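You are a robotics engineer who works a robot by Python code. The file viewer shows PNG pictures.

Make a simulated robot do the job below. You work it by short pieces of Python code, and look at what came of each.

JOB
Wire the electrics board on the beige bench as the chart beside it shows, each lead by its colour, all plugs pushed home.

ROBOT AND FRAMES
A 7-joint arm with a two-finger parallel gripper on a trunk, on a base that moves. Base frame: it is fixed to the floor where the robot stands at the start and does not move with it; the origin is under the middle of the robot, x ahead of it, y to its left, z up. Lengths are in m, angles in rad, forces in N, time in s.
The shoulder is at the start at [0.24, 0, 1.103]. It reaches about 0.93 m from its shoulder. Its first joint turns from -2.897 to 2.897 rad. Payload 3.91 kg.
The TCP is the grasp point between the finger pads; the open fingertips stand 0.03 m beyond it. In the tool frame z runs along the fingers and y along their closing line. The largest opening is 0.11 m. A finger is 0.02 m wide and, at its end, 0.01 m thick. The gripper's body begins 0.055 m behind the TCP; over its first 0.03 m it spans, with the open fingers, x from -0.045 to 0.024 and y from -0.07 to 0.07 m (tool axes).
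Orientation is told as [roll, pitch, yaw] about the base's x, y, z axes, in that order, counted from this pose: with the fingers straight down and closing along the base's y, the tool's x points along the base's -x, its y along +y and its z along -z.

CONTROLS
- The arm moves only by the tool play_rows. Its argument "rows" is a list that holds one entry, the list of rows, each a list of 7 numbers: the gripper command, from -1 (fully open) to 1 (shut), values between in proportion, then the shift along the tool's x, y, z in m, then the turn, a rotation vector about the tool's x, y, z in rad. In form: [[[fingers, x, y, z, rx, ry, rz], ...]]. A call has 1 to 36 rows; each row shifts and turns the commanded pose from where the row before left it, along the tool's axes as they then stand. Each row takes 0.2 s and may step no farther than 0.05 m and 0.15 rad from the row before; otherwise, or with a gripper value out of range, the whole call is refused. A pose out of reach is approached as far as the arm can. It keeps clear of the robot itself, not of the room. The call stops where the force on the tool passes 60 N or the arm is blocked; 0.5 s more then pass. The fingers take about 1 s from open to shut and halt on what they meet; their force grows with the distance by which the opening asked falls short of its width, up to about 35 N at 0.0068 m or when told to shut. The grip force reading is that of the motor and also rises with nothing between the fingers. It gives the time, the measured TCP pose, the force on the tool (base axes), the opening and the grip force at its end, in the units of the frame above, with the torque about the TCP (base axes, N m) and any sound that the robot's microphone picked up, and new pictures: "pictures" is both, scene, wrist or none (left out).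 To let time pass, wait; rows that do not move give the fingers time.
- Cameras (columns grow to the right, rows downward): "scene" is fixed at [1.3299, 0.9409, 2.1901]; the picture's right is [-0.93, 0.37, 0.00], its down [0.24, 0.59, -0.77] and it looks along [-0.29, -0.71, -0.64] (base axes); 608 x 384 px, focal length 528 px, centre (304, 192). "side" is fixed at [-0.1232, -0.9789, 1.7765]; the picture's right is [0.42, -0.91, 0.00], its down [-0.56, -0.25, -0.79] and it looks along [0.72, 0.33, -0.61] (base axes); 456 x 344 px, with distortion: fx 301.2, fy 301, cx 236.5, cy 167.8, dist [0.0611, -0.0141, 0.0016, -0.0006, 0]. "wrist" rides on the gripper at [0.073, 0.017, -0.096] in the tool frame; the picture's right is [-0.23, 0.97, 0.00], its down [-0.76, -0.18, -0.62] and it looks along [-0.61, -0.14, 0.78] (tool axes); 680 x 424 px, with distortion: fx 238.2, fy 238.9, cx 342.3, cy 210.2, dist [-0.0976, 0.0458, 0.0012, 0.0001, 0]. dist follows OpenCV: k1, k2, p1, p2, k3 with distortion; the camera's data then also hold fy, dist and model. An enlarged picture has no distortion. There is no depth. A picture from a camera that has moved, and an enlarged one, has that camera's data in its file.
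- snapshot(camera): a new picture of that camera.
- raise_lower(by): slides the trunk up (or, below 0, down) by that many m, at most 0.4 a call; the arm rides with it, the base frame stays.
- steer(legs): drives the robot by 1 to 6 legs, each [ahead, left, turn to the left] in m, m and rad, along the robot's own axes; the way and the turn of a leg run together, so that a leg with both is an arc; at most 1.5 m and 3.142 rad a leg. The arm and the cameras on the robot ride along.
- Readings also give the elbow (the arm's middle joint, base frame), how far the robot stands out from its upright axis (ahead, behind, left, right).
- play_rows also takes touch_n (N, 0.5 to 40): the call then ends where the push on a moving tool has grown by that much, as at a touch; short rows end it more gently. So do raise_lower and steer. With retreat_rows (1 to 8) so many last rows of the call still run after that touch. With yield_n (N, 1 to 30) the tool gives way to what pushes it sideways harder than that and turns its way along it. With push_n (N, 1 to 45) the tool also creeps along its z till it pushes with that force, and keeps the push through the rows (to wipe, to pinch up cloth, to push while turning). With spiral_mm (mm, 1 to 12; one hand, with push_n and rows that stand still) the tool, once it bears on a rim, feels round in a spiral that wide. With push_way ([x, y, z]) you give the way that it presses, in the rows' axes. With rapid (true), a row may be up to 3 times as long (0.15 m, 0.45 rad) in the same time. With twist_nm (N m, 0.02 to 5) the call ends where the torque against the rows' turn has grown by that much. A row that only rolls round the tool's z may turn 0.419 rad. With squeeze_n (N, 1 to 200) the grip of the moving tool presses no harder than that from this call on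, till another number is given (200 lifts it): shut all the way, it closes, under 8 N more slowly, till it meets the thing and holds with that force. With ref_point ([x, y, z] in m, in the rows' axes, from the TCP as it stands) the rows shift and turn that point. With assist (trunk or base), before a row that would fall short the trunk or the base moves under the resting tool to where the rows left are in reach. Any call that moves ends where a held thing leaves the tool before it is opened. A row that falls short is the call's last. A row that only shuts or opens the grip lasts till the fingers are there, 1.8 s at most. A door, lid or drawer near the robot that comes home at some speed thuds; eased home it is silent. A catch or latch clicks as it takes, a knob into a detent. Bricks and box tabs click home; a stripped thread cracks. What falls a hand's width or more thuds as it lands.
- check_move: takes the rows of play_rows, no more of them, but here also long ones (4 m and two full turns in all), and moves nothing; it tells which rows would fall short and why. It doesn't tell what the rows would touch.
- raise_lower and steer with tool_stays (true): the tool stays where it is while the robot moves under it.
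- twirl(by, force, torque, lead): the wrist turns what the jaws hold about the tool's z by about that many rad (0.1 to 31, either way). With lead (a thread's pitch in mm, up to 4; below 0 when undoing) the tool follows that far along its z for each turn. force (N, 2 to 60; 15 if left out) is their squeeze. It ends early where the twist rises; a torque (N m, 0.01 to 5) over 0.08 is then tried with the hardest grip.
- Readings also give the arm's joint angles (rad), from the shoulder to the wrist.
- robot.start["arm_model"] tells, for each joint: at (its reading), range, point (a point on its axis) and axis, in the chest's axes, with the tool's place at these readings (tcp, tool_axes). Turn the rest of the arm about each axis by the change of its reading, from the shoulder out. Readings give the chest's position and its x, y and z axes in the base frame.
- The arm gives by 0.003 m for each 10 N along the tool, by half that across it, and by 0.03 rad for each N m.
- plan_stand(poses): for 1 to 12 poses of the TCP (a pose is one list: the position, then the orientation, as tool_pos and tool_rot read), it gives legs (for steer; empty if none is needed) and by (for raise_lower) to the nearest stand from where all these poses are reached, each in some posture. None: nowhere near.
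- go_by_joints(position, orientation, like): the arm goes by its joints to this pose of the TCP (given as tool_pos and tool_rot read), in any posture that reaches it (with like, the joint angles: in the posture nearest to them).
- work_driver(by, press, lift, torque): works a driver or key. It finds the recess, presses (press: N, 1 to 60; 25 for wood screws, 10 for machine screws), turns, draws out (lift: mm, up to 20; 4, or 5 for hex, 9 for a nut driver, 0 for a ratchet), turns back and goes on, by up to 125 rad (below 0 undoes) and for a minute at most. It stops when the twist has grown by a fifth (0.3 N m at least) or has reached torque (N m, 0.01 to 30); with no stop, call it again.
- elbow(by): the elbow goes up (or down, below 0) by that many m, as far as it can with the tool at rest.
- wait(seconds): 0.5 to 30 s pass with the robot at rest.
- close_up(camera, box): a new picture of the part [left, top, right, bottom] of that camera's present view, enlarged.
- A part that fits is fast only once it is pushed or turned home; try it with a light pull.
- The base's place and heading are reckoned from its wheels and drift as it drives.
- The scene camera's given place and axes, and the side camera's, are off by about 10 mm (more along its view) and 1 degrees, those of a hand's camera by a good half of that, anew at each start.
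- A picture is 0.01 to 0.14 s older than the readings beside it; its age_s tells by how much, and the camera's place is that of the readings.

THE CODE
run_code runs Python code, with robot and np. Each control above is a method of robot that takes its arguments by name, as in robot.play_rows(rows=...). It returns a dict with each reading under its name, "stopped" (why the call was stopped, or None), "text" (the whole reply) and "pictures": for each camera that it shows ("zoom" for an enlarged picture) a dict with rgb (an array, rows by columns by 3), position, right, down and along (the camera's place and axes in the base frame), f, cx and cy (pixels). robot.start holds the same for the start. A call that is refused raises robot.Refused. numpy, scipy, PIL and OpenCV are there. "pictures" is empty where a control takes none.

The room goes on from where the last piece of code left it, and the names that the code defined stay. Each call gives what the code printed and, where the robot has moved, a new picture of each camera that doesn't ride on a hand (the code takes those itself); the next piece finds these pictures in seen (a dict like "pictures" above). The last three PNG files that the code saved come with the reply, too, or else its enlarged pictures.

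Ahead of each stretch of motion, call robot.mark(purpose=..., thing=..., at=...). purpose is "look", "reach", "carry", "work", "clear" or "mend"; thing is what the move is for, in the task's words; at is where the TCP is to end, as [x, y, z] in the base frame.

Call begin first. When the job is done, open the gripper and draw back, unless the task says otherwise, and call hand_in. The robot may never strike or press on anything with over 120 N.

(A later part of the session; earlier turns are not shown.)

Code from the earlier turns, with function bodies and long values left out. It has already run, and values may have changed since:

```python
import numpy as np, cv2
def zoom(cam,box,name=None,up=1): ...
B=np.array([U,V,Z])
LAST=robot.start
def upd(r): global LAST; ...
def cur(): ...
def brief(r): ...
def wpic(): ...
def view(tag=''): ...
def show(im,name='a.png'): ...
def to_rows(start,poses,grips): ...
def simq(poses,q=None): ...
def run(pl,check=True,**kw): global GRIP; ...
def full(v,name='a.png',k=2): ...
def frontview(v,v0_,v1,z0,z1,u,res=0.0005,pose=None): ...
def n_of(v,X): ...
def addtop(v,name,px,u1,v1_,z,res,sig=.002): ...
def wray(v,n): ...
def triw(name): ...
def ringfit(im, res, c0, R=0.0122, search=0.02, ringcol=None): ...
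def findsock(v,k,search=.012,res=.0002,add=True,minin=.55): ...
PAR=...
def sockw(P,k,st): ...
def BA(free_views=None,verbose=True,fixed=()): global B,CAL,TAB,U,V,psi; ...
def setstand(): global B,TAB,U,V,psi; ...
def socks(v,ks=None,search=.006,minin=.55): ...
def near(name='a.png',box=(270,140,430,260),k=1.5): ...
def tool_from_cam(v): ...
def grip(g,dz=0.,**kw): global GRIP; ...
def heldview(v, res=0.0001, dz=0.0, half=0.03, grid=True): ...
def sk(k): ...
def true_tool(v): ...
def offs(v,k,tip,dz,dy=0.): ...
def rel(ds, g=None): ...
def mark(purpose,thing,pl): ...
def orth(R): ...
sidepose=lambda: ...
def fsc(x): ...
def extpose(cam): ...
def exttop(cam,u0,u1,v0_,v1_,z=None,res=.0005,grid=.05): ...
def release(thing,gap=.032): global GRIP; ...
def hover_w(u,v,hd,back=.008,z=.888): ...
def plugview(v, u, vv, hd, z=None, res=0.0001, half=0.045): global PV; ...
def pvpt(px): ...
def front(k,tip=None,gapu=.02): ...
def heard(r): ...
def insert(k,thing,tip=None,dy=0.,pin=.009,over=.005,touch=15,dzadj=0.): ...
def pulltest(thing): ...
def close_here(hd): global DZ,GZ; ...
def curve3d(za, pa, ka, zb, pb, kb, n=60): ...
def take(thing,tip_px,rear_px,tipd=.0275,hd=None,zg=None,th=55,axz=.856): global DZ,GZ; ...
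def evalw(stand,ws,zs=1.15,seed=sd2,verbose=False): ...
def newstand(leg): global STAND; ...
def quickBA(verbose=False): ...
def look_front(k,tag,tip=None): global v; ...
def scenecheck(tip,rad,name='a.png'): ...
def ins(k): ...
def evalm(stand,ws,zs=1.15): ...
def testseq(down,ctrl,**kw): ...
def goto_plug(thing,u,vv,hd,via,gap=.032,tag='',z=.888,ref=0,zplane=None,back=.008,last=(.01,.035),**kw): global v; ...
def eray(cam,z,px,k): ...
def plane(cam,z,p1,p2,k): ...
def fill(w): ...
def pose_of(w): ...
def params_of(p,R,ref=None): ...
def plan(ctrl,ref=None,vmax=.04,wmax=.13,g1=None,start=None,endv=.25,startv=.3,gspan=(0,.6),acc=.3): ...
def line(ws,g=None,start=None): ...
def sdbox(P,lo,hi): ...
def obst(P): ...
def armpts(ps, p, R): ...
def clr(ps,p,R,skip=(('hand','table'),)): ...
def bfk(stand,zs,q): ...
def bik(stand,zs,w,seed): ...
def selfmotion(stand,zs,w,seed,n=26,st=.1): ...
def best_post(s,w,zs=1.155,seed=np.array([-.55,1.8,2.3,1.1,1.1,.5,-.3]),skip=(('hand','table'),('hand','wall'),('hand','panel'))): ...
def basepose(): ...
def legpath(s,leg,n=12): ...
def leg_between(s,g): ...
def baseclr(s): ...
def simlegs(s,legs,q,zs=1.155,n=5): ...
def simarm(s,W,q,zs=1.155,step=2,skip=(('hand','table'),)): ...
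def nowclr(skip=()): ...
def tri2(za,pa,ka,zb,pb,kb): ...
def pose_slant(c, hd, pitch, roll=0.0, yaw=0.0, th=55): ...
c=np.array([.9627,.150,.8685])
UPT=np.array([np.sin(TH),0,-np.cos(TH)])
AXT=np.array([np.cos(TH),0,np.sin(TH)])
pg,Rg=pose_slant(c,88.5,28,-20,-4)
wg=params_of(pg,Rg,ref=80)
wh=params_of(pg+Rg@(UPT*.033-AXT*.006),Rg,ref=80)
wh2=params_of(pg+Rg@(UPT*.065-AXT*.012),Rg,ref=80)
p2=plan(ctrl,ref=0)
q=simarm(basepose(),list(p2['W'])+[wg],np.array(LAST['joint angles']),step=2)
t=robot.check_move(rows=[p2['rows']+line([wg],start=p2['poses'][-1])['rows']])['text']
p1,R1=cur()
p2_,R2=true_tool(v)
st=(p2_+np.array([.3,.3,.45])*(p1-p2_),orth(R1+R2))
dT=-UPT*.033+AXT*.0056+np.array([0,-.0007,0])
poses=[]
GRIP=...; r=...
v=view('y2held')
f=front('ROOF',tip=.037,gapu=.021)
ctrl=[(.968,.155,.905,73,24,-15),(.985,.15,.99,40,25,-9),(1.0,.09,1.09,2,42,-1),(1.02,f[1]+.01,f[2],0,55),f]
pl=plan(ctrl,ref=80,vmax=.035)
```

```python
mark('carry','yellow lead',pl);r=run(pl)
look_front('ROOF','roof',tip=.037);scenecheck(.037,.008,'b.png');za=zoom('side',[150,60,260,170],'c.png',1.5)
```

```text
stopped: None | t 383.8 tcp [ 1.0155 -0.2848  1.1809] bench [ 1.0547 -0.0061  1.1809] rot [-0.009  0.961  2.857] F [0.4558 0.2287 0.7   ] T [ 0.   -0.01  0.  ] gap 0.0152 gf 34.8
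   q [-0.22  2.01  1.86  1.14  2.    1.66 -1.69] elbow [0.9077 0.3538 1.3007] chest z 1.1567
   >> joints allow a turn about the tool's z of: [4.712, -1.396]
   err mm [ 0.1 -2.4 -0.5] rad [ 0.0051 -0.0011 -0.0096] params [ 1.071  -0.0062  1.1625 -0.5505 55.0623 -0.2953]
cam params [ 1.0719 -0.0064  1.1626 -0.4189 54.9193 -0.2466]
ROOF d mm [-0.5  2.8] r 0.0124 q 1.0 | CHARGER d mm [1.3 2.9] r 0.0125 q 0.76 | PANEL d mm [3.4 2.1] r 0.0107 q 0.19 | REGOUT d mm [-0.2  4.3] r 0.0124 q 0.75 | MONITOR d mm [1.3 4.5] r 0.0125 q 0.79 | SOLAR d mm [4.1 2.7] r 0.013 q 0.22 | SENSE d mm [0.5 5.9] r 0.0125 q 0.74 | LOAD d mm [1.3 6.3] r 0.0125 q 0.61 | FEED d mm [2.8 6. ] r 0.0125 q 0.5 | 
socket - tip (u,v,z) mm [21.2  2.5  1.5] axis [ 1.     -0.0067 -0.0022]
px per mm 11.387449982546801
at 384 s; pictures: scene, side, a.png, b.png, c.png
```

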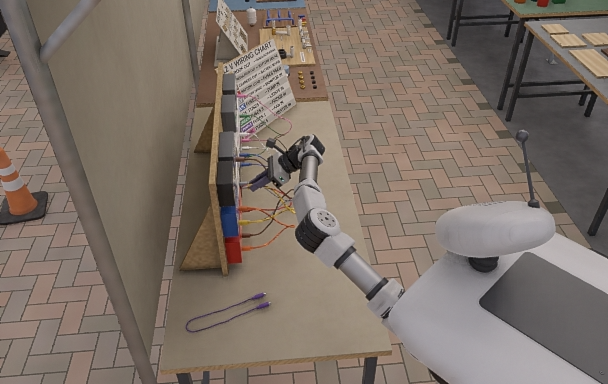

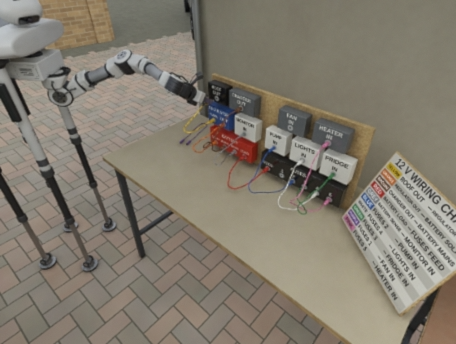

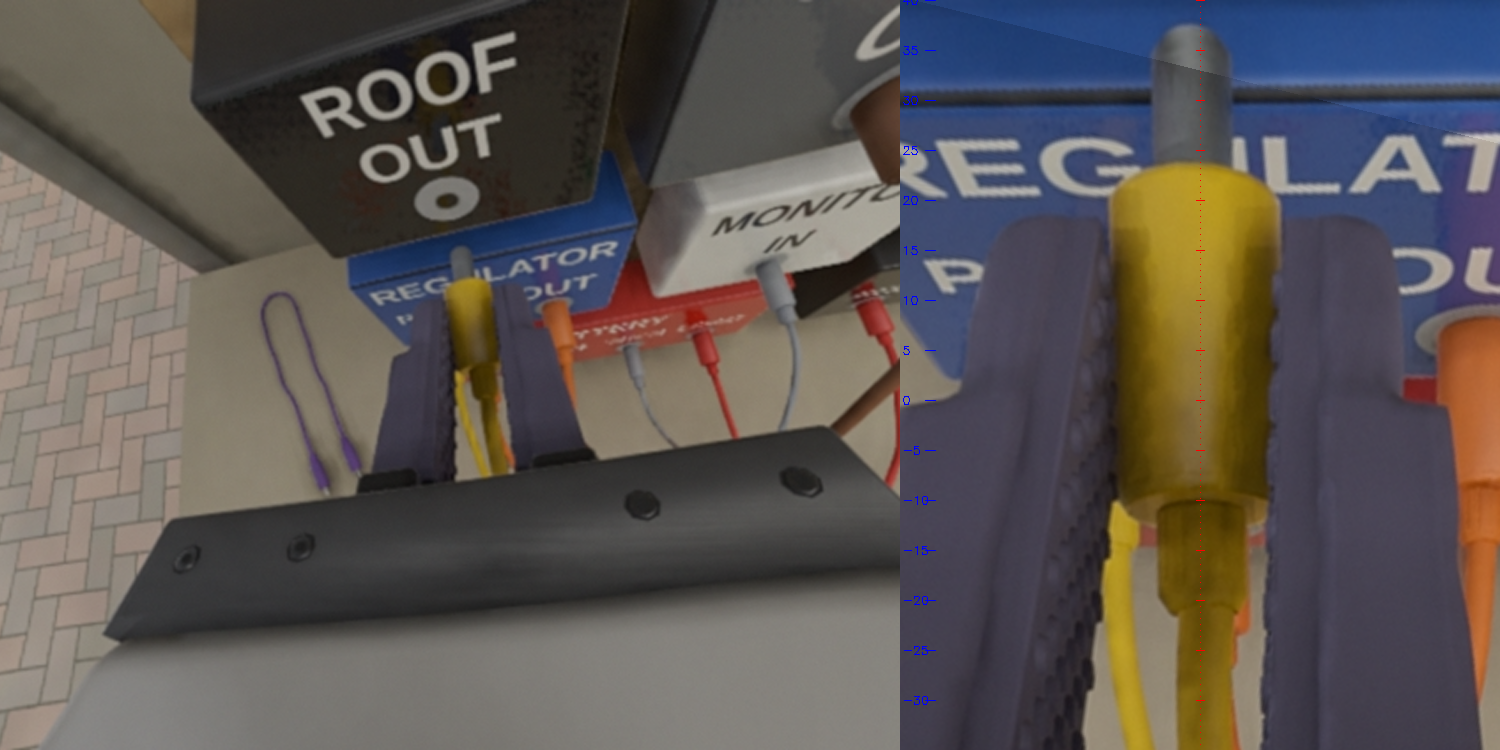

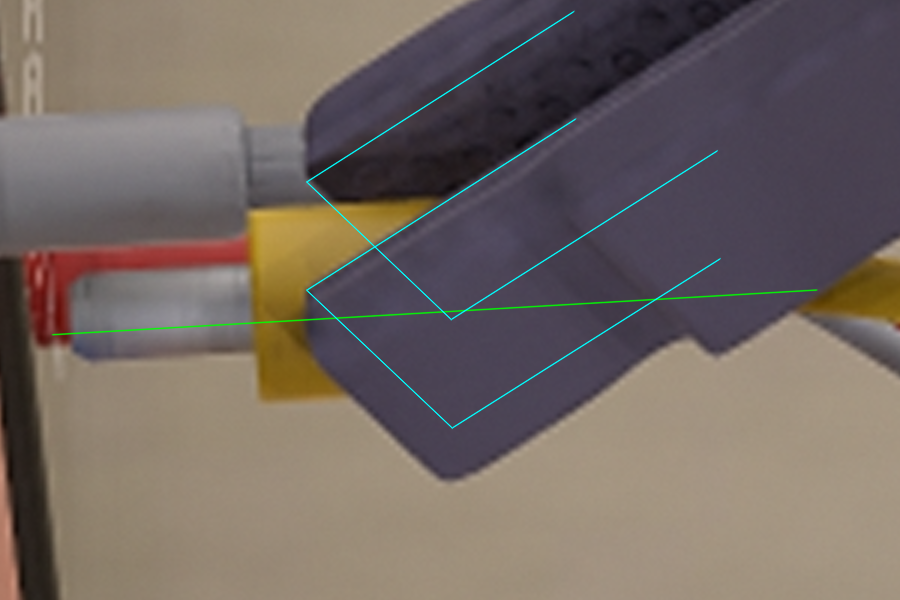

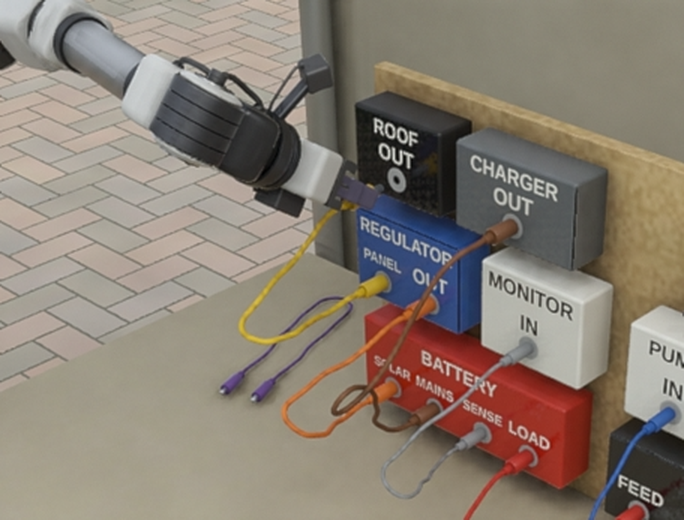

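```python
DZ=.002;socks(v);quickBA();socks(v);print(PAR['st7'],v.get('adj'));d=offs(v,'ROOF',.0355,DZ,-.0005)
p1,R1=cur();print(params_of(p1,R1,ref=0),params_of(*true_tool(v),ref=0))
```

```text
ROOF d mm [0.  0.1] r 0.0126 q 1.0 | CHARGER d mm [0.1 0.1] r 0.0126 q 0.75 | PANEL d mm [ 4.8 -2. ] r 0.0111 q 0.19 | REGOUT d mm [ 0.  -0.1] r 0.0126 q 0.75 | MONITOR d mm [-0.1  0. ] r 0.0126 q 0.78 | SOLAR d mm [ 5.5 -4.1] r 0.0132 q 0.24 | SENSE d mm [-0.1 -0.5] r 0.0126 q 0.71 | LOAD d mm [-0.1 -0.1] r 0.0127 q 0.61 | FEED d mm [-0.2 -0.3] r 0.0126 q 0.51 | 
ROOF d mm [0.  0.1] r 0.0126 q 1.0 | CHARGER d mm [0.1 0.1] r 0.0126 q 0.75 | PANEL d mm [ 4.8 -2. ] r 0.0111 q 0.19 | REGOUT d mm [ 0.  -0.1] r 0.0126 q 0.75 | MONITOR d mm [-0.1  0. ] r 0.0126 q 0.79 | SOLAR d mm [ 5.2 -1.7] r 0.0131 q 0.24 | SENSE d mm [-0.1 -0.5] r 0.0126 q 0.71 | LOAD d mm [-0.1 -0.1] r 0.0127 q 0.61 | FEED d mm [-0.2 -0.3] r 0.0126 q 0.51 | 
[-0.2679  1.1296  0.0063] [-0.0004  0.0002 -0.001   0.0019  0.0004  0.0003]
socket - tip (u,v,z) mm [22.7  2.  -0.5] axis [ 1.     -0.0068 -0.0023]
[ 1.071  -0.0059  1.1625 -0.5353 55.0623 -0.2953] [ 1.0714 -0.0058  1.1617 -0.3877 54.8707 -0.3435]
at 384 s; pictures: none, as the robot has not moved
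```

```python
def pulltest(thing):
    F=B@np.array(LAST['contact_force']);m1=B@cur()[0];back=max(0,-F[0])/2300+.0016
    pl=rel([(-back*.5,0,0),(-back*.35,0,0),(-back*.15,0,0),(0,0,0),(0,0,0)]);mark('work',thing,pl)
    r=upd(robot.play_rows(rows=[pl['rows']]));F=B@np.array(r['mean force'] if 'mean force' in r else r['contact_force']);mv=(B@cur()[0]-m1)[0]
    print('pull: F',F,'moved mm',round(mv*1000,1),heard(r),r['stopped']);return F[0]>1.0
ok=insert('ROOF','yellow lead',tip=.0355,dy=-0.0005,pin=.0168,touch=22);print(ok)
show(cv2.resize(wpic()['rgb'],(1360,848),interpolation=cv2.INTER_CUBIC))
show(exttop('scene',1.0,1.36,.08,.40,z=TAB+.007,res=.0004),'b.png')
```

```text
socket - tip (u,v,z) mm [22.7  2.  -0.5] axis [ 1.     -0.0068 -0.0023]
stopped: None | t 387.5 tcp [ 1.0529 -0.2935  1.1809] bench [ 1.093  -0.0044  1.1809] rot [-0.012  0.948  2.858] F [-8.8358  2.345  -1.2   ] T [0.08 0.13 0.05] gap 0.0152 gf 35.3
   q [-0.24  1.99  1.87  1.05  2.01  1.6  -1.62] elbow [0.9146 0.3595 1.2938] chest z 1.1568
   >> joints allow a turn about the tool's z of: [4.538, -1.396]
   err mm [-6.1 -0.5  0.5] rad [0.0019 0.013  0.0034] params 
depth mm 15.7 of 16.8 []
False
at 388 s; pictures: scene, side, a.png, b.png
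```

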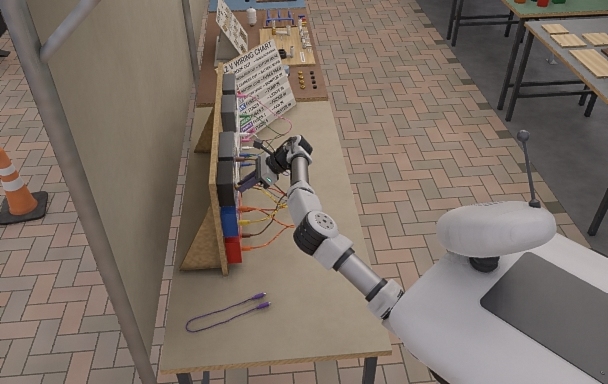

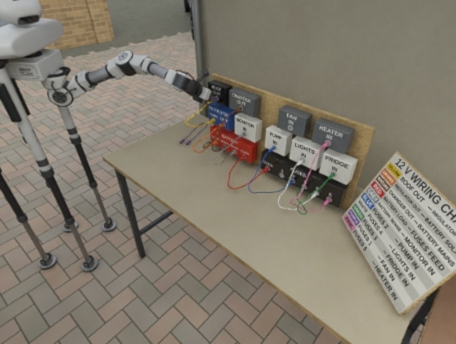

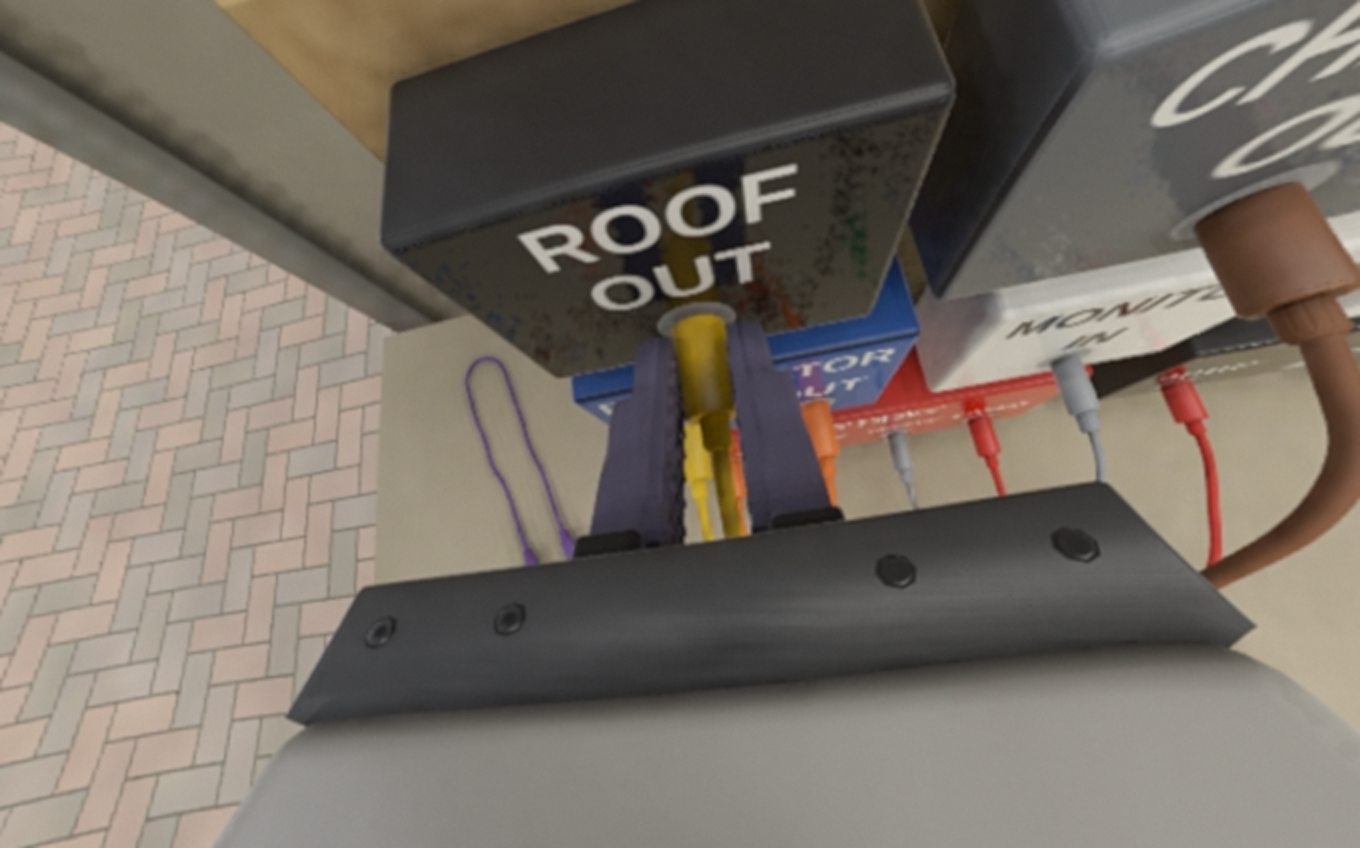

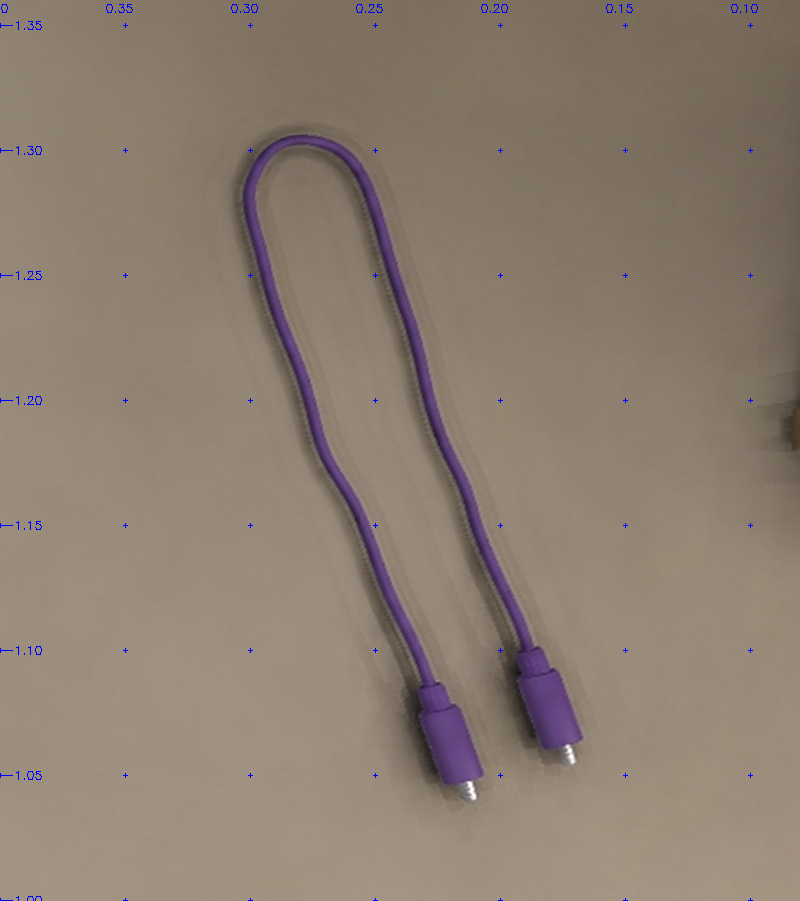

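```python
pl=rel([(.0015,0,0)]*3);mark('work','yellow lead',pl);m0=B@cur()[0];r=run(pl,touch_n=14);print((B@cur()[0]-m0)*1000,heard(r))
if any('snap' in h for h in heard(r)): print(pulltest('yellow lead'))
show(cv2.resize(wpic()['rgb'],(1360,848),interpolation=cv2.INTER_CUBIC))
```

```text
stopped: None | t 388.3 tcp [ 1.0556 -0.2938  1.1806] bench [ 1.0957 -0.0039  1.1806] rot [-0.013  0.95   2.857] F [-15.8205   4.3684  -1.2   ] T [0.17 0.2  0.13] gap 0.0152 gf 35.1
   q [-0.24  1.99  1.87  1.04  2.01  1.59 -1.61] elbow [0.9134 0.3569 1.2923] chest z 1.1578
   >> joints allow a turn about the tool's z of: [4.538, -1.745]
   >> heard: snap
   err mm [-1.8  0.4 -0.3] rad [ 0.0005 -0.002  -0.0002] params 
[ 2.6831  0.4253 -0.3   ] ['heard: snap']
pull: F [ 0.5804 -2.0391  1.88  ] moved mm -1.6 [] None
False
at 389 s; pictures: scene, side, a.png
```

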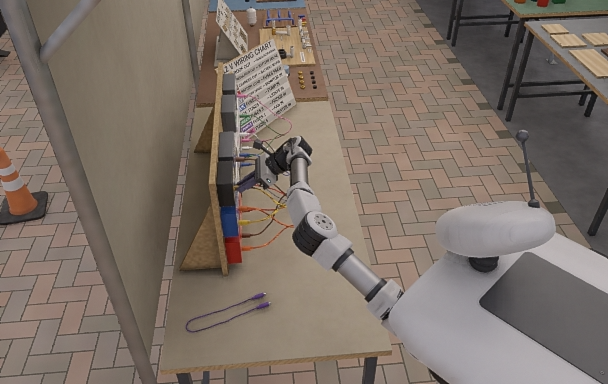

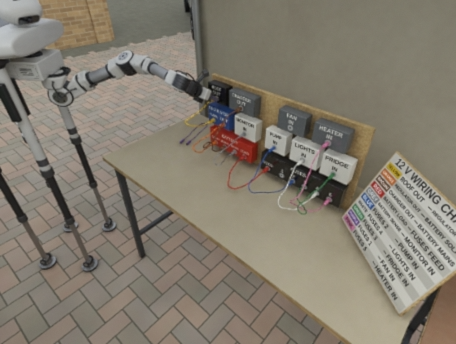

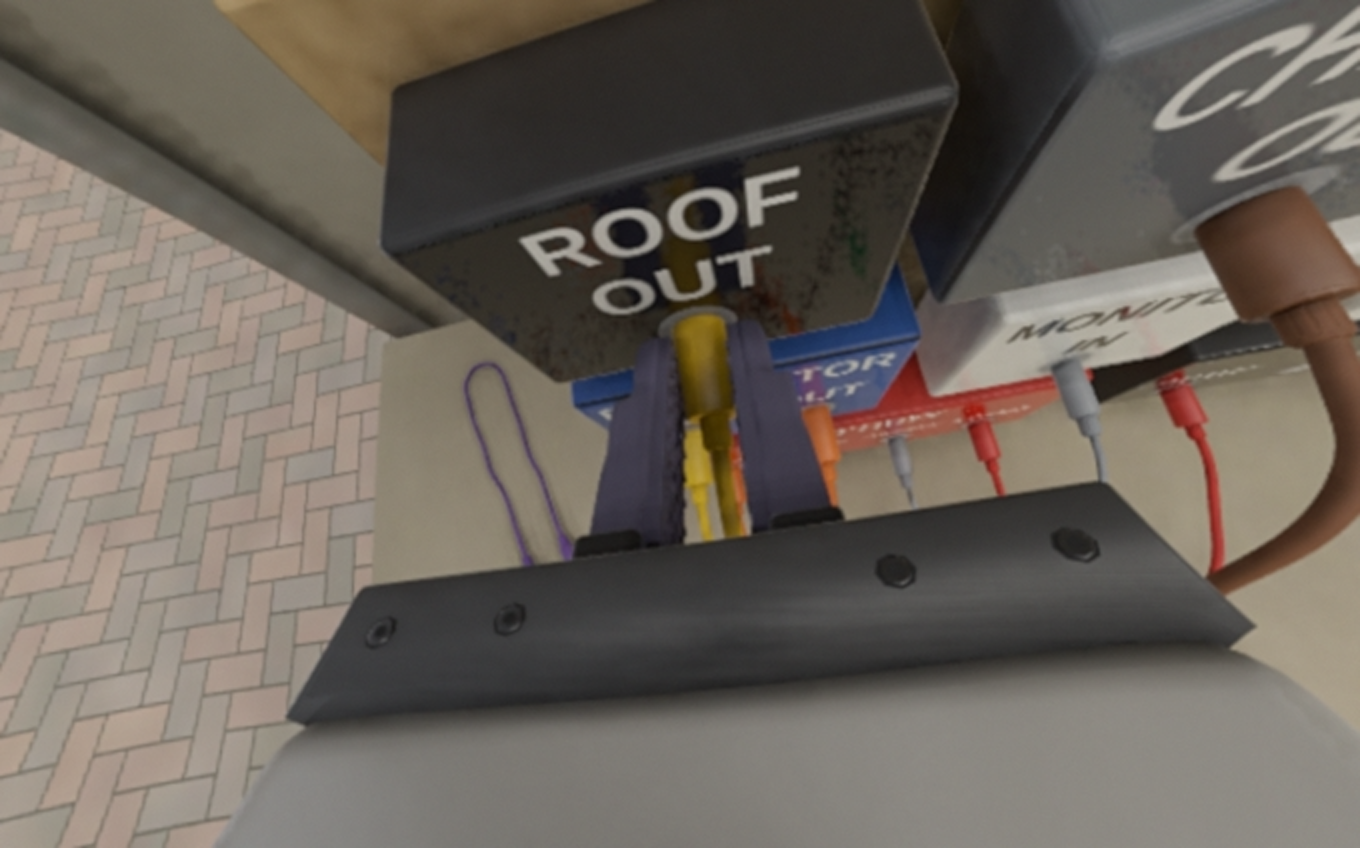

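```python
pl=rel([(-.0007,0,0),(-.0004,0,0),(0,0,0),(0,0,0)]);mark('work','yellow lead',pl)
m1=B@cur()[0];r=upd(robot.play_rows(rows=[pl['rows']]));print(B@np.array(r['mean force']),(B@cur()[0]-m1)*1000,heard(r))
OFF=np.array([PAR['st7'][1]-1.121,PAR['st7'][2]-.0009,0])
via=[(1.095,-.004,1.185,0),(1.05,.02,1.215,-8),(1.03,.17,1.17,-60),(1.08,.245,1.02,-140)]
hv=hover_w(1.066,.221,-156);h=np.radians(-156)
pl=plan(via+[(hv[0]-.01*np.cos(h),hv[1]-.01*np.sin(h),.888+.035,-156),hv],ref=0)
q=simarm(basepose(),list(pl['W'])+[np.array([1.066,.221,.858,-156,55])],np.array(LAST['joint angles']),step=2)
print(len(pl['rows']),robot.check_move(rows=[pl['rows']+line([(1.066,.221,.858,-156)],start=pl['poses'][-1])['rows']])['text'])
```

```text
[ 1.9503 -3.5919  0.71  ] [0. 0. 0.] []
[ 1.1   -0.002  1.176 -0.814 55.057] [-0.23  2.01  1.86  1.06  2.01  1.61 -1.61] e 0.0 elb [0.91 0.36 1.3 ] [(0.08, 'hand', 'boxes'), (0.13, 'hand', 'panel')]
[  1.062   0.031   1.2   -11.967  55.   ] [-0.44  2.13  1.74  1.43  1.96  1.55 -1.63] e 0.0001 elb [0.93 0.43 1.34] [(0.115, 'hand', 'boxes'), (0.158, 'hand', 'panel')]
[  1.046   0.073   1.195 -26.862  55.   ] [-0.73  2.16  1.59  1.76  1.96  1.36 -1.57] e 0.0 elb [0.96 0.51 1.36] [(0.136, 'hand', 'boxes'), (0.166, 'hand', 'panel')]
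[  1.041   0.111   1.182 -41.757  55.   ] [-0.99  2.12  1.48  1.97  1.98  1.13 -1.42] e 0.0 elb [0.97 0.59 1.35] [(0.155, 'hand', 'boxes'), (0.172, 'hand', 'panel')]
[  1.04    0.143   1.164 -56.653  55.   ] [-1.19  2.03  1.42  2.09  1.95  0.89 -1.15] e 0.0001 elb [0.98 0.66 1.32] [(0.169, 'cam', 'boxes'), (0.177, 'hand', 'panel')]
[  1.044   0.169   1.142 -71.548  55.   ] [-1.33  1.93  1.42  2.1   1.74  0.67 -0.7 ] e 0.0002 elb [0.98 0.71 1.29] [(0.178, 'hand', 'panel'), (0.18, 'cam', 'boxes')]
[  1.049   0.189   1.117 -86.443  55.   ] [-1.39  1.77  1.43  2.03  1.37  0.65 -0.05] e 0.0 elb [0.99 0.73 1.23] [(0.174, 'hand', 'panel'), (0.19, 'hand', 'boxes')]
[   1.056    0.206    1.089 -101.339   55.   ] [-1.38  1.56  1.38  1.9   1.13  0.86  0.47] e 0.0001 elb [1.   0.73 1.16] [(0.166, 'hand', 'panel'), (0.189, 'hand', 'boxes')]
[   1.064    0.219    1.057 -116.234   55.   ] [-1.32  1.44  1.36  1.73  0.99  1.11  0.85] e 0.0 elb [1.01 0.71 1.11] [(0.155, 'hand', 'panel'), (0.181, 'wrist', 'pole')]
[   1.073    0.229    1.019 -131.13    55.   ] [-1.22  1.37  1.36  1.52  0.91  1.35  1.16] e 0.0 elb [1.01 0.67 1.09] [(0.135, 'wrist', 'pole'), (0.14, 'hand', 'panel')]
[   1.079    0.232    0.968 -146.025   55.   ] [-1.08  1.34  1.39  1.28  0.89  1.58  1.46] e 0.0 elb [1.02 0.63 1.08] [(0.106, 'wrist', 'pole'), (0.12, 'hand', 'panel')]
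[   1.077    0.226    0.904 -155.521   55.   ] [-0.96  1.29  1.44  1.08  0.93  1.69  1.68] e 0.0 elb [1.02 0.58 1.06] [(0.1, 'hand', 'panel'), (0.103, 'wrist', 'table')]
[   1.066    0.221    0.858 -156.      55.   ] [-0.95  1.23  1.47  1.06  0.97  1.65  1.74] e 0.0 elb [1.01 0.58 1.04] [(0.057, 'wrist', 'table'), (0.097, 'hand', 'panel')]
24 every row is in reach
at 390 s; pictures: scene, side
```

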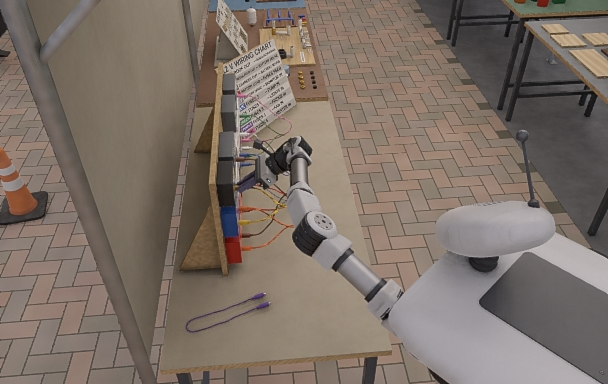

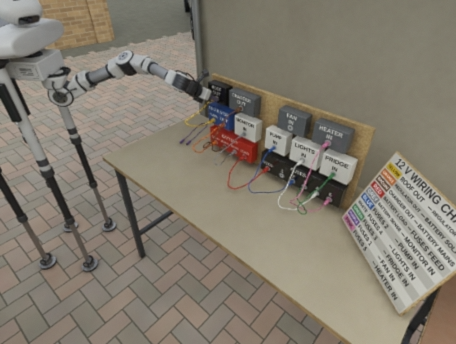

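```python
release('yellow lead',gap=.034)
goto_plug('purple lead',1.066,.221,-156,[(1.097,-.004,1.19,0),(1.05,.015,1.22,-6),(1.03,.17,1.17,-60),(1.08,.245,1.02,-140)],gap=.029,tag='pu1',ref=0,gspan=(.3,.7))
print(nowclr(skip=(('hand','table'),)))
za=zoom('side',[150,60,290,190],'b.png',1.5)
```

```text
released: gap 0.0341 F [ 0.1494 -0.1664  0.8   ] []
25 rows; sim end [-0.97  1.26  1.46  1.09  0.95  1.68  1.7   0.  ]
stopped: None | t 396.4 tcp [ 1.1097 -0.0635  0.9082] bench [1.0869 0.2325 0.9082] rot [-0.002  0.961  0.146] F [ 0.2288 -0.4557  0.    ] T [-0.02 -0.04 -0.01] gap 0.0291 gf 0.0
   q [-0.96  1.18  1.31  1.09  1.08  1.75  1.66] elbow [1.0068 0.5739 1.03  ] chest z 1.1553
   >> joints allow a turn about the tool's z of: [1.396, -5.236]
   err mm [-1.3  1.6  1.8] rad [-0.0015  0.0005 -0.0034] params [   1.072     0.2259    0.8898 -156.1929   55.0613   -0.0656]

[(0.089, 'wrist', 'table'), (0.1, 'hand', 'panel'), (0.114, 'wrist', 'pole'), (0.128, 'hand', 'boxes')]
at 396 s; pictures: scene, side, a.png, b.png
```

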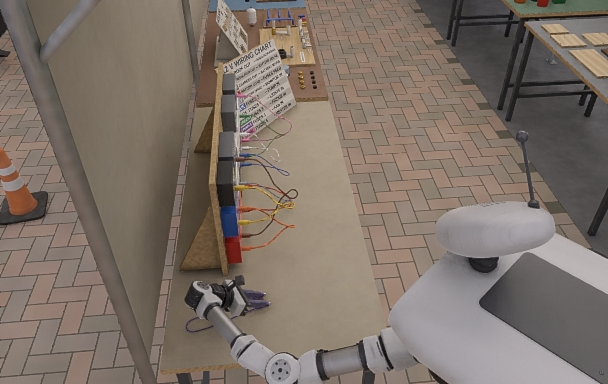

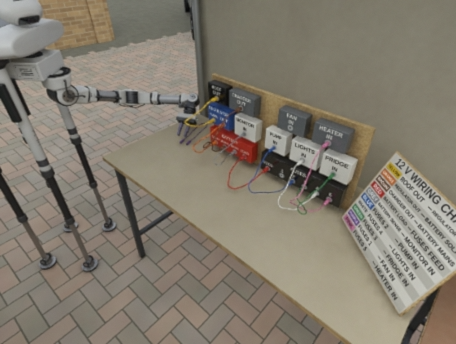

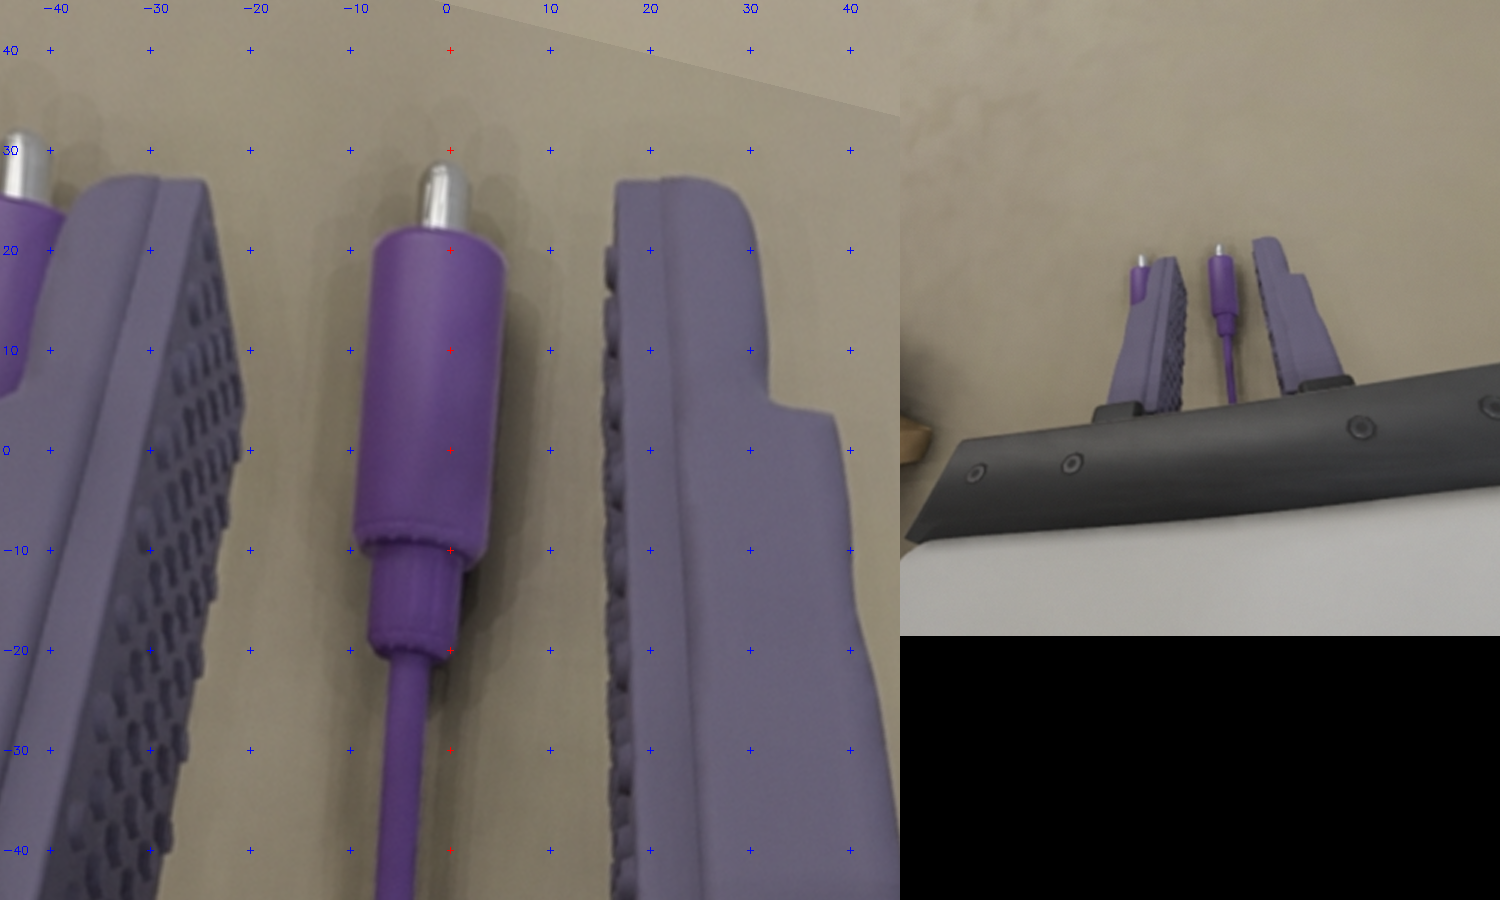

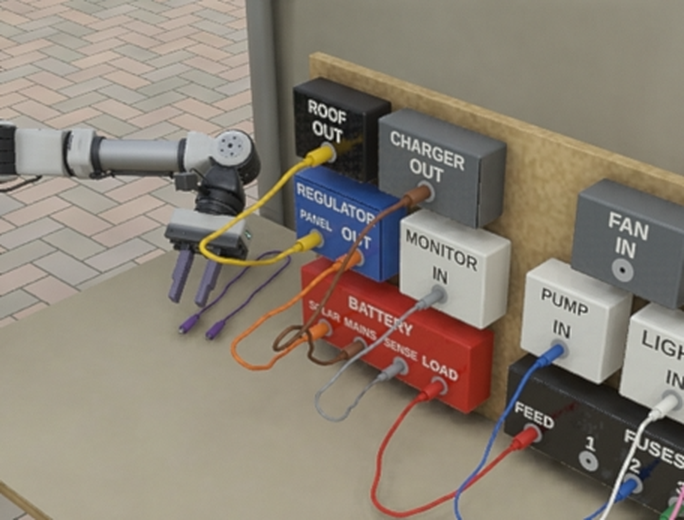

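```python
ok=take('purple lead',(446,160),(410,650),hd=-158,axz=.8563);print(ok)
show(cv2.resize(wpic()['rgb'],(1360,848),interpolation=cv2.INTER_CUBIC))
w=params_of(*cur(),ref=-160);s=basepose();q=np.array(LAST['joint angles'])
ctrl=[(w[0],w[1],.91,-158),(1.08,.24,1.10,-125),(1.11,.28,1.32,-75,58),(1.135,.37,1.42,-50,60)]
pl=plan(ctrl,ref=-160);q1=simarm(s,pl['W'],q,step=3);print(len(pl['rows']),robot.check_move(rows=[pl['rows']])['text'])
l1=leg_between(s,(.15,.22,0));s1=legpath(s,l1)[-1];l2=leg_between(s1,(.155,-.47,0));print(l1,l2)
s3=simlegs(s,[l1,l2],q1,n=5)
```

```text
plug [1.0655 0.2182] -160.2
stopped: None | t 398.6 tcp [ 1.1025 -0.0698  0.8761] bench [1.0817 0.2245 0.8761] rot [-0.003  0.96   0.117] F [0.2269 0.6845 0.9   ] T [-0.01  0.06  0.03] gap 0.0291 gf 0.1
   q [-0.92  1.16  1.34  1.03  1.1   1.75  1.73] elbow [1.0015 0.5615 1.0159] chest z 1.1553
   >> joints allow a turn about the tool's z of: [1.222, -5.236]
   err mm [ 1.   0.2 -0.3] rad [-0.0016 -0.0006  0.0034] params [   1.0666    0.2183    0.8577 -157.8076   55.0041   -0.0986]
gap 0.012 grip z 0.8574 0.8577 0.8565 DZ -0.0011
True
[   1.067    0.219    0.875 -157.348   55.004] [-0.92  1.18  1.32  1.05  1.09  1.75  1.69] e 0.0 elb [1.   0.57 1.02] [(0.074, 'wrist', 'table'), (0.093, 'hand', 'panel')]
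[   1.073    0.228    0.981 -144.368   55.136] [-1.07  1.24  1.24  1.33  1.02  1.63  1.34] e 0.0 elb [1.01 0.62 1.05] [(0.114, 'wrist', 'pole'), (0.119, 'hand', 'panel')]
[   1.083    0.243    1.095 -123.185   55.665] [-1.24  1.35  1.14  1.59  1.02  1.41  0.91] e 0.0 elb [1.01 0.68 1.09] [(0.142, 'wrist', 'pole'), (0.166, 'hand', 'panel')]
[   1.095    0.261    1.2   -101.309   56.607] [-1.37  1.51  1.05  1.75  1.08  1.2   0.48] e 0.0 elb [1.   0.73 1.15] [(0.186, 'hand', 'pole'), (0.218, 'hand', 'panel')]
[  1.11    0.292   1.298 -79.449  57.874] [-1.5   1.74  0.97  1.81  1.18  1.08  0.05] e 0.0 elb [0.97 0.77 1.23] [(0.207, 'hand', 'pole'), (0.248, 'hand', 'wall')]
[  1.127   0.344   1.388 -57.929  59.382] [-1.65  1.97  0.89  1.78  1.26  1.09 -0.3 ] e 0.0 elb [0.92 0.79 1.31] [(0.225, 'hand', 'pole'), (0.267, 'hand', 'wall')]
[  1.135   0.37    1.42  -50.     60.   ] [-1.71  2.04  0.85  1.74  1.28  1.12 -0.39] e 0.0 elb [0.9  0.8  1.34] [(0.236, 'hand', 'pole'), (0.277, 'hand', 'wall')]
18 every row is in reach
[-0.0978717853377444, -0.6782160332983919, 0.8791275435569771] [0.004999999999999921, -0.6900000000000001, 0.0]
[  0.41   0.69 -40.3 ] base 0.388 tool [1.07 0.41 1.44] elb [0.78 0.78 1.34] [(0.28, 'upper', 'table')]
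[  0.31   0.59 -30.22] base 0.414 tool [1.02 0.44 1.44] elb [0.66 0.75 1.34] [(0.294, 'upper', 'table')]
[  0.24   0.48 -20.15] base 0.459 tool [0.96 0.45 1.44] elb [0.55 0.69 1.34] [(0.323, 'upper', 'table')]
[  0.18   0.35 -10.07] base 0.51 tool [0.9  0.45 1.44] elb [0.46 0.62 1.34] [(0.351, 'upper', 'table')]
[0.15 0.22 0.  ] base 0.542 tool [0.84 0.44 1.44] elb [0.37 0.53 1.34] [(0.37, 'upper', 'table')]
[0.15 0.08 0.  ] base 0.541 tool [0.84 0.3  1.44] elb [0.37 0.39 1.34] [(0.369, 'upper', 'table')]
[ 0.15 -0.06  0.  ] base 0.54 tool [0.84 0.16 1.44] elb [0.38 0.25 1.34] [(0.368, 'upper', 'table')]
[ 0.15 -0.19  0.  ] base 0.539 tool [0.84 0.03 1.44] elb [0.38 0.12 1.34] [(0.368, 'upper', 'table')]
[ 0.15 -0.33  0.  ] base 0.538 tool [ 0.84 -0.11  1.44] elb [ 0.38 -0.02  1.34] [(0.367, 'upper', 'table')]
[ 0.16 -0.47  0.  ] base 0.537 tool [ 0.84 -0.25  1.44] elb [ 0.38 -0.16  1.34] [(0.366, 'upper', 'table')]
at 399 s; pictures: scene, side, a.png
```

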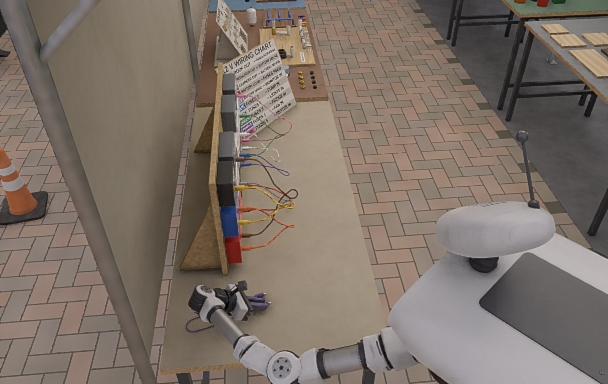

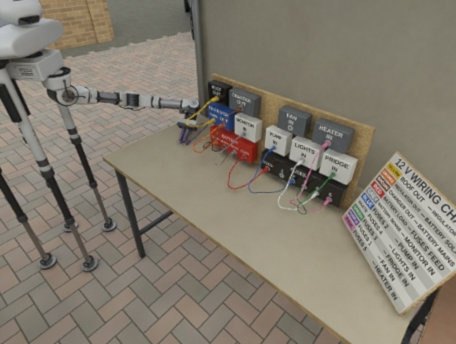

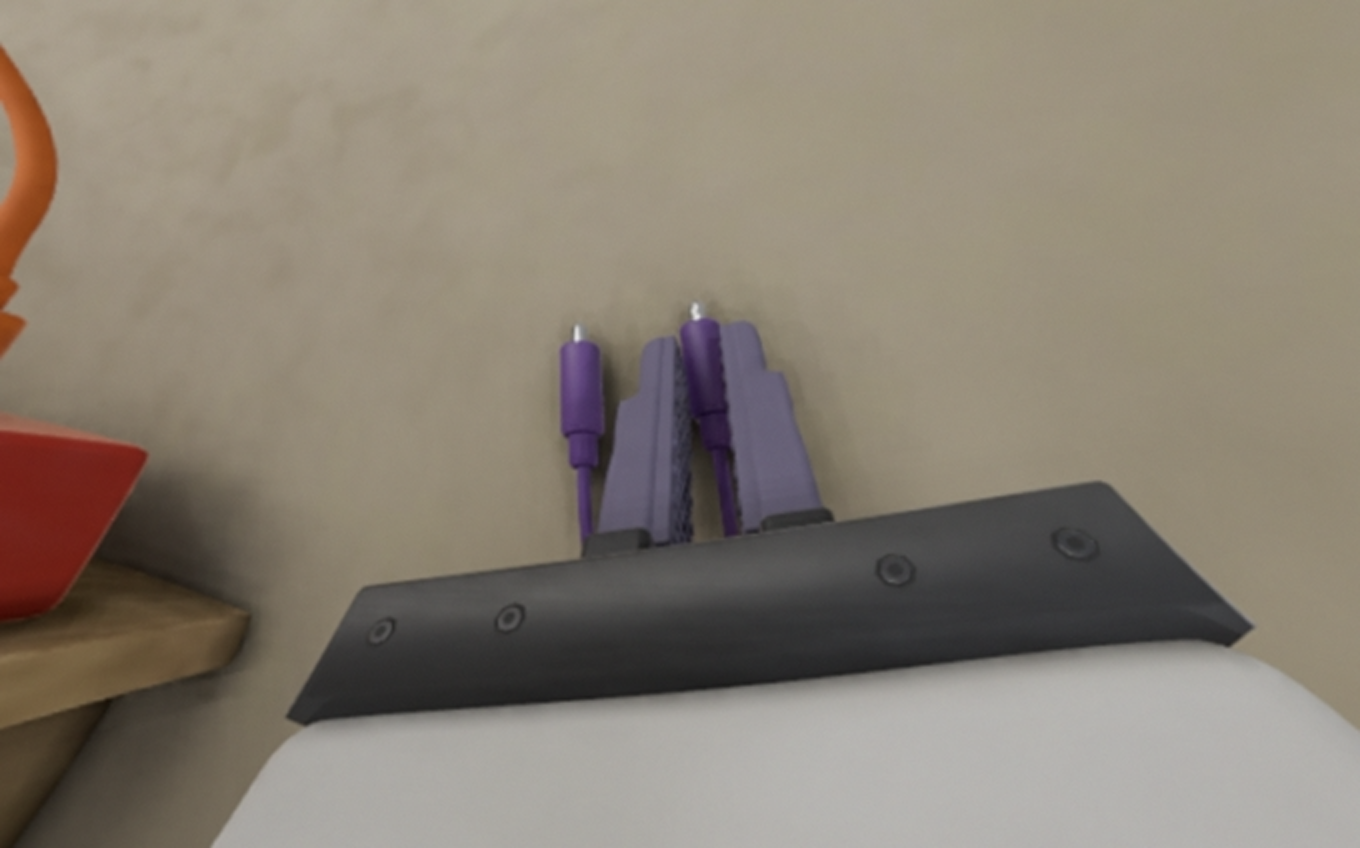

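```python
pl=plan(ctrl,ref=-160,vmax=.035,acc=.2,endv=.2);mark('carry','purple lead',pl);r=run(pl)
za=zoom('side',[110,0,270,170],'a.png',1.6);zb=zoom('scene',[170,150,380,384],'b.png',1.5)
```

```text
stopped: None | t 403.8 tcp [1.1867 0.0697 1.4372] bench [1.1259 0.3813 1.4372] rot [-0.009  1.045  1.989] F [-0.1399 -0.2458 -0.2   ] T [-0.01 -0.07  0.  ] gap 0.0122 gf 34.8
   q [-1.62  1.95  0.78  1.74  1.4   1.24 -0.41] elbow [0.9286 0.7845 1.311 ] chest z 1.1561
   >> joints allow a turn about the tool's z of: [3.316, -0.175]
   err mm [ 2.4 -2.4  0.3] rad [ 0.0046 -0.0021 -0.0043] params [  1.1374   0.3677   1.4203 -50.2447  59.8751  -0.2588]
at 405 s; pictures: scene, side, a.png, b.png
```

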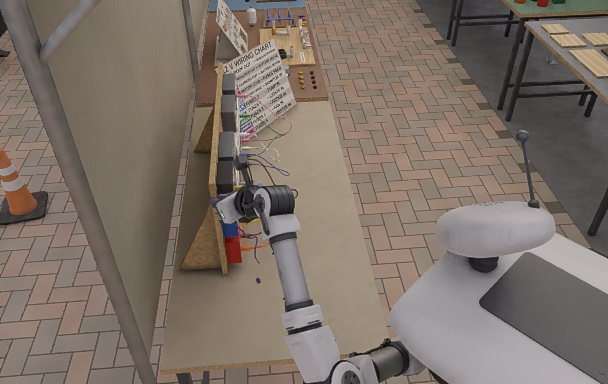

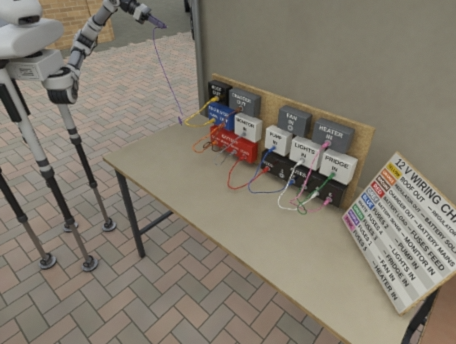

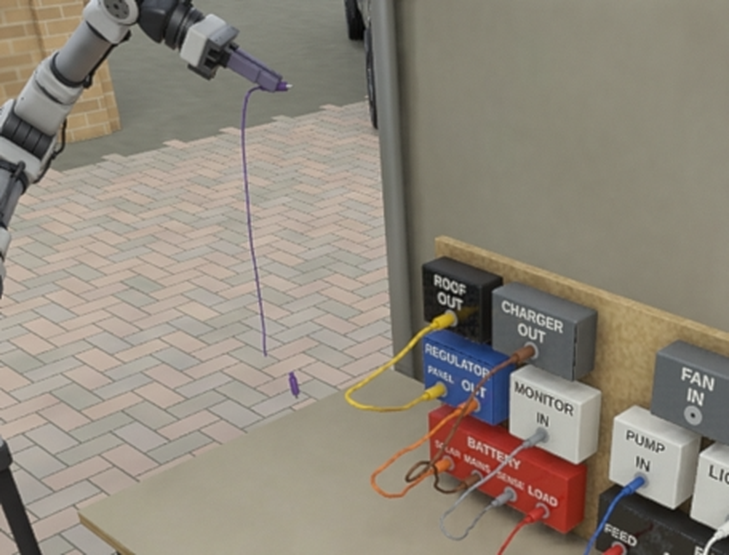

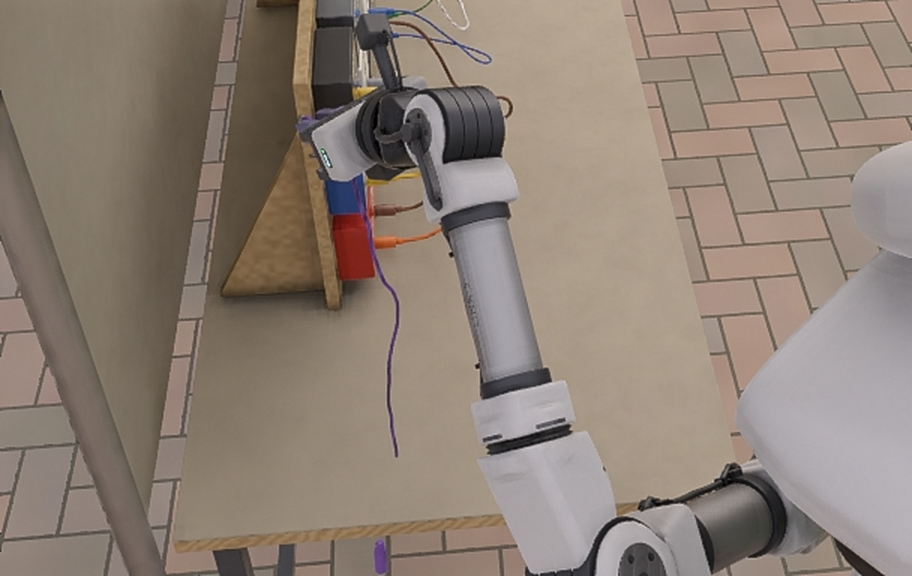

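```python
ims=[]
for i in range(6):
    z=robot.close_up(camera='side',box=[130,10,230,150])['pictures']['zoom'];ims.append(z['rgb']);print(z.get('age_s'),end=' ')
show(np.hstack([cv2.resize(x,None,fx=1.2,fy=1.2) for x in ims]),'a.png')
r=robot.snapshot(camera='side');print(r['text'][:200])
```

```text
0.08 0.087 0.129 0.126 0.122 0.118 taken
at 410 s; pictures: none, as the robot has not moved
```

View /tmp/a.png

```text
The path /tmp/a.png does not exist. Please provide a valid path.
```

```python
import os;print(os.getcwd(),[x.shape for x in ims])
show(np.hstack([cv2.resize(x,None,fx=1.0,fy=1.0) for x in ims]),'d.png')
za=zoom('side',[130,10,230,150],'e.png',2)
```

```text
/workdir/runs/start0 [(347, 456, 3), (347, 456, 3), (347, 456, 3), (347, 456, 3), (347, 456, 3), (347, 456, 3)]
at 413 s; pictures: e.png
```

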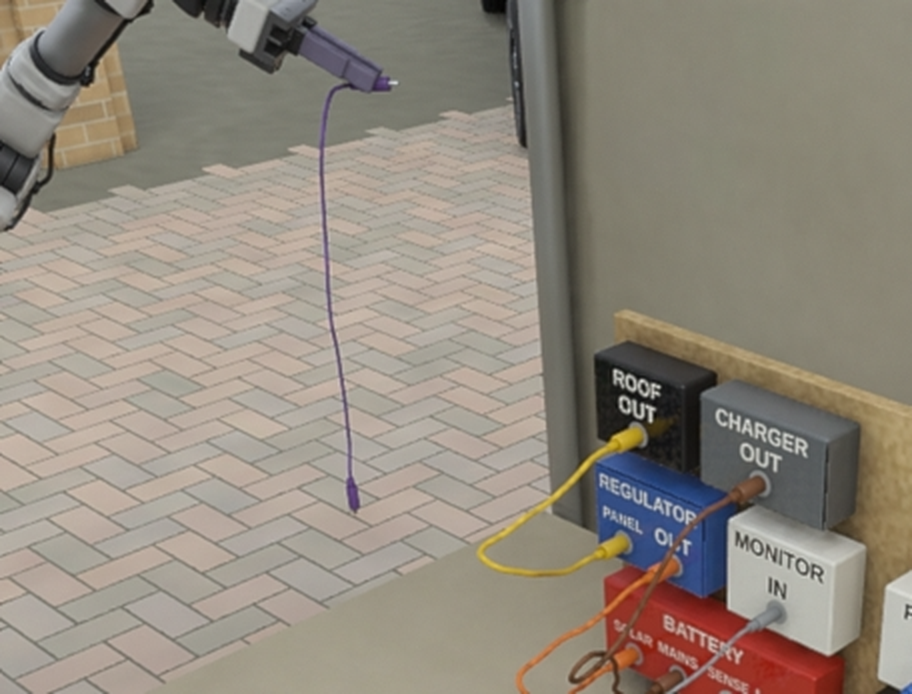

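```python
def purple_low(z):
    im=z['rgb'].astype(int);m=(im[...,2]-im[...,1]>35)&(im[...,0]-im[...,1]>12)
    ys,xs=np.nonzero(m);k=ys>=ys.max()-2;return xs[k].mean(),ys.max()
w=params_of(*cur(),ref=0);top=w[:3]-.06*np.array([np.cos(np.radians(w[3])),np.sin(np.radians(w[3])),0]);print(top)
t0_=None
for i in range(8):
    z=robot.close_up(camera='side',box=[130,10,230,150])['pictures']['zoom'];px=purple_low(z);t,d=eray('side',z,px,1)
    n_=np.array([d[0],d[1],0]);k=((top-t)@n_)/(d@n_);print('side',np.round(px),t+k*d)
    z=robot.close_up(camera='scene',box=[190,250,330,384])['pictures']['zoom'];px=purple_low(z);t,d=eray('scene',z,px,1)
    k=(.875-t[2])/d[2];print('scene',np.round(px),t+k*d)
show(z['rgb'],'a.png')
```

```text
[1.099  0.4138 1.4203]
side [182. 258.] [1.0937 0.4174 0.9418]
scene [274. 292.] [1.1087 0.4002 0.875 ]
side [184. 259.] [1.0953 0.4163 0.939 ]
scene [274. 291.] [1.1084 0.3991 0.875 ]
side [184. 259.] [1.0953 0.4163 0.939 ]
scene [274. 291.] [1.1085 0.3991 0.875 ]
side [184. 259.] [1.0953 0.4163 0.939 ]
scene [274. 291.] [1.1084 0.3991 0.875 ]
side [184. 259.] [1.0953 0.4163 0.939 ]
scene [274. 291.] [1.1085 0.3991 0.875 ]
side [184. 259.] [1.0953 0.4163 0.939 ]
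scene [274. 291.] [1.1085 0.3991 0.875 ]
side [184. 259.] [1.0953 0.4163 0.939 ]
scene [274. 291.] [1.1085 0.3991 0.875 ]
side [184. 259.] [1.0953 0.4163 0.939 ]
scene [274. 291.] [1.1083 0.3991 0.875 ]
at 416 s; pictures: a.png
```

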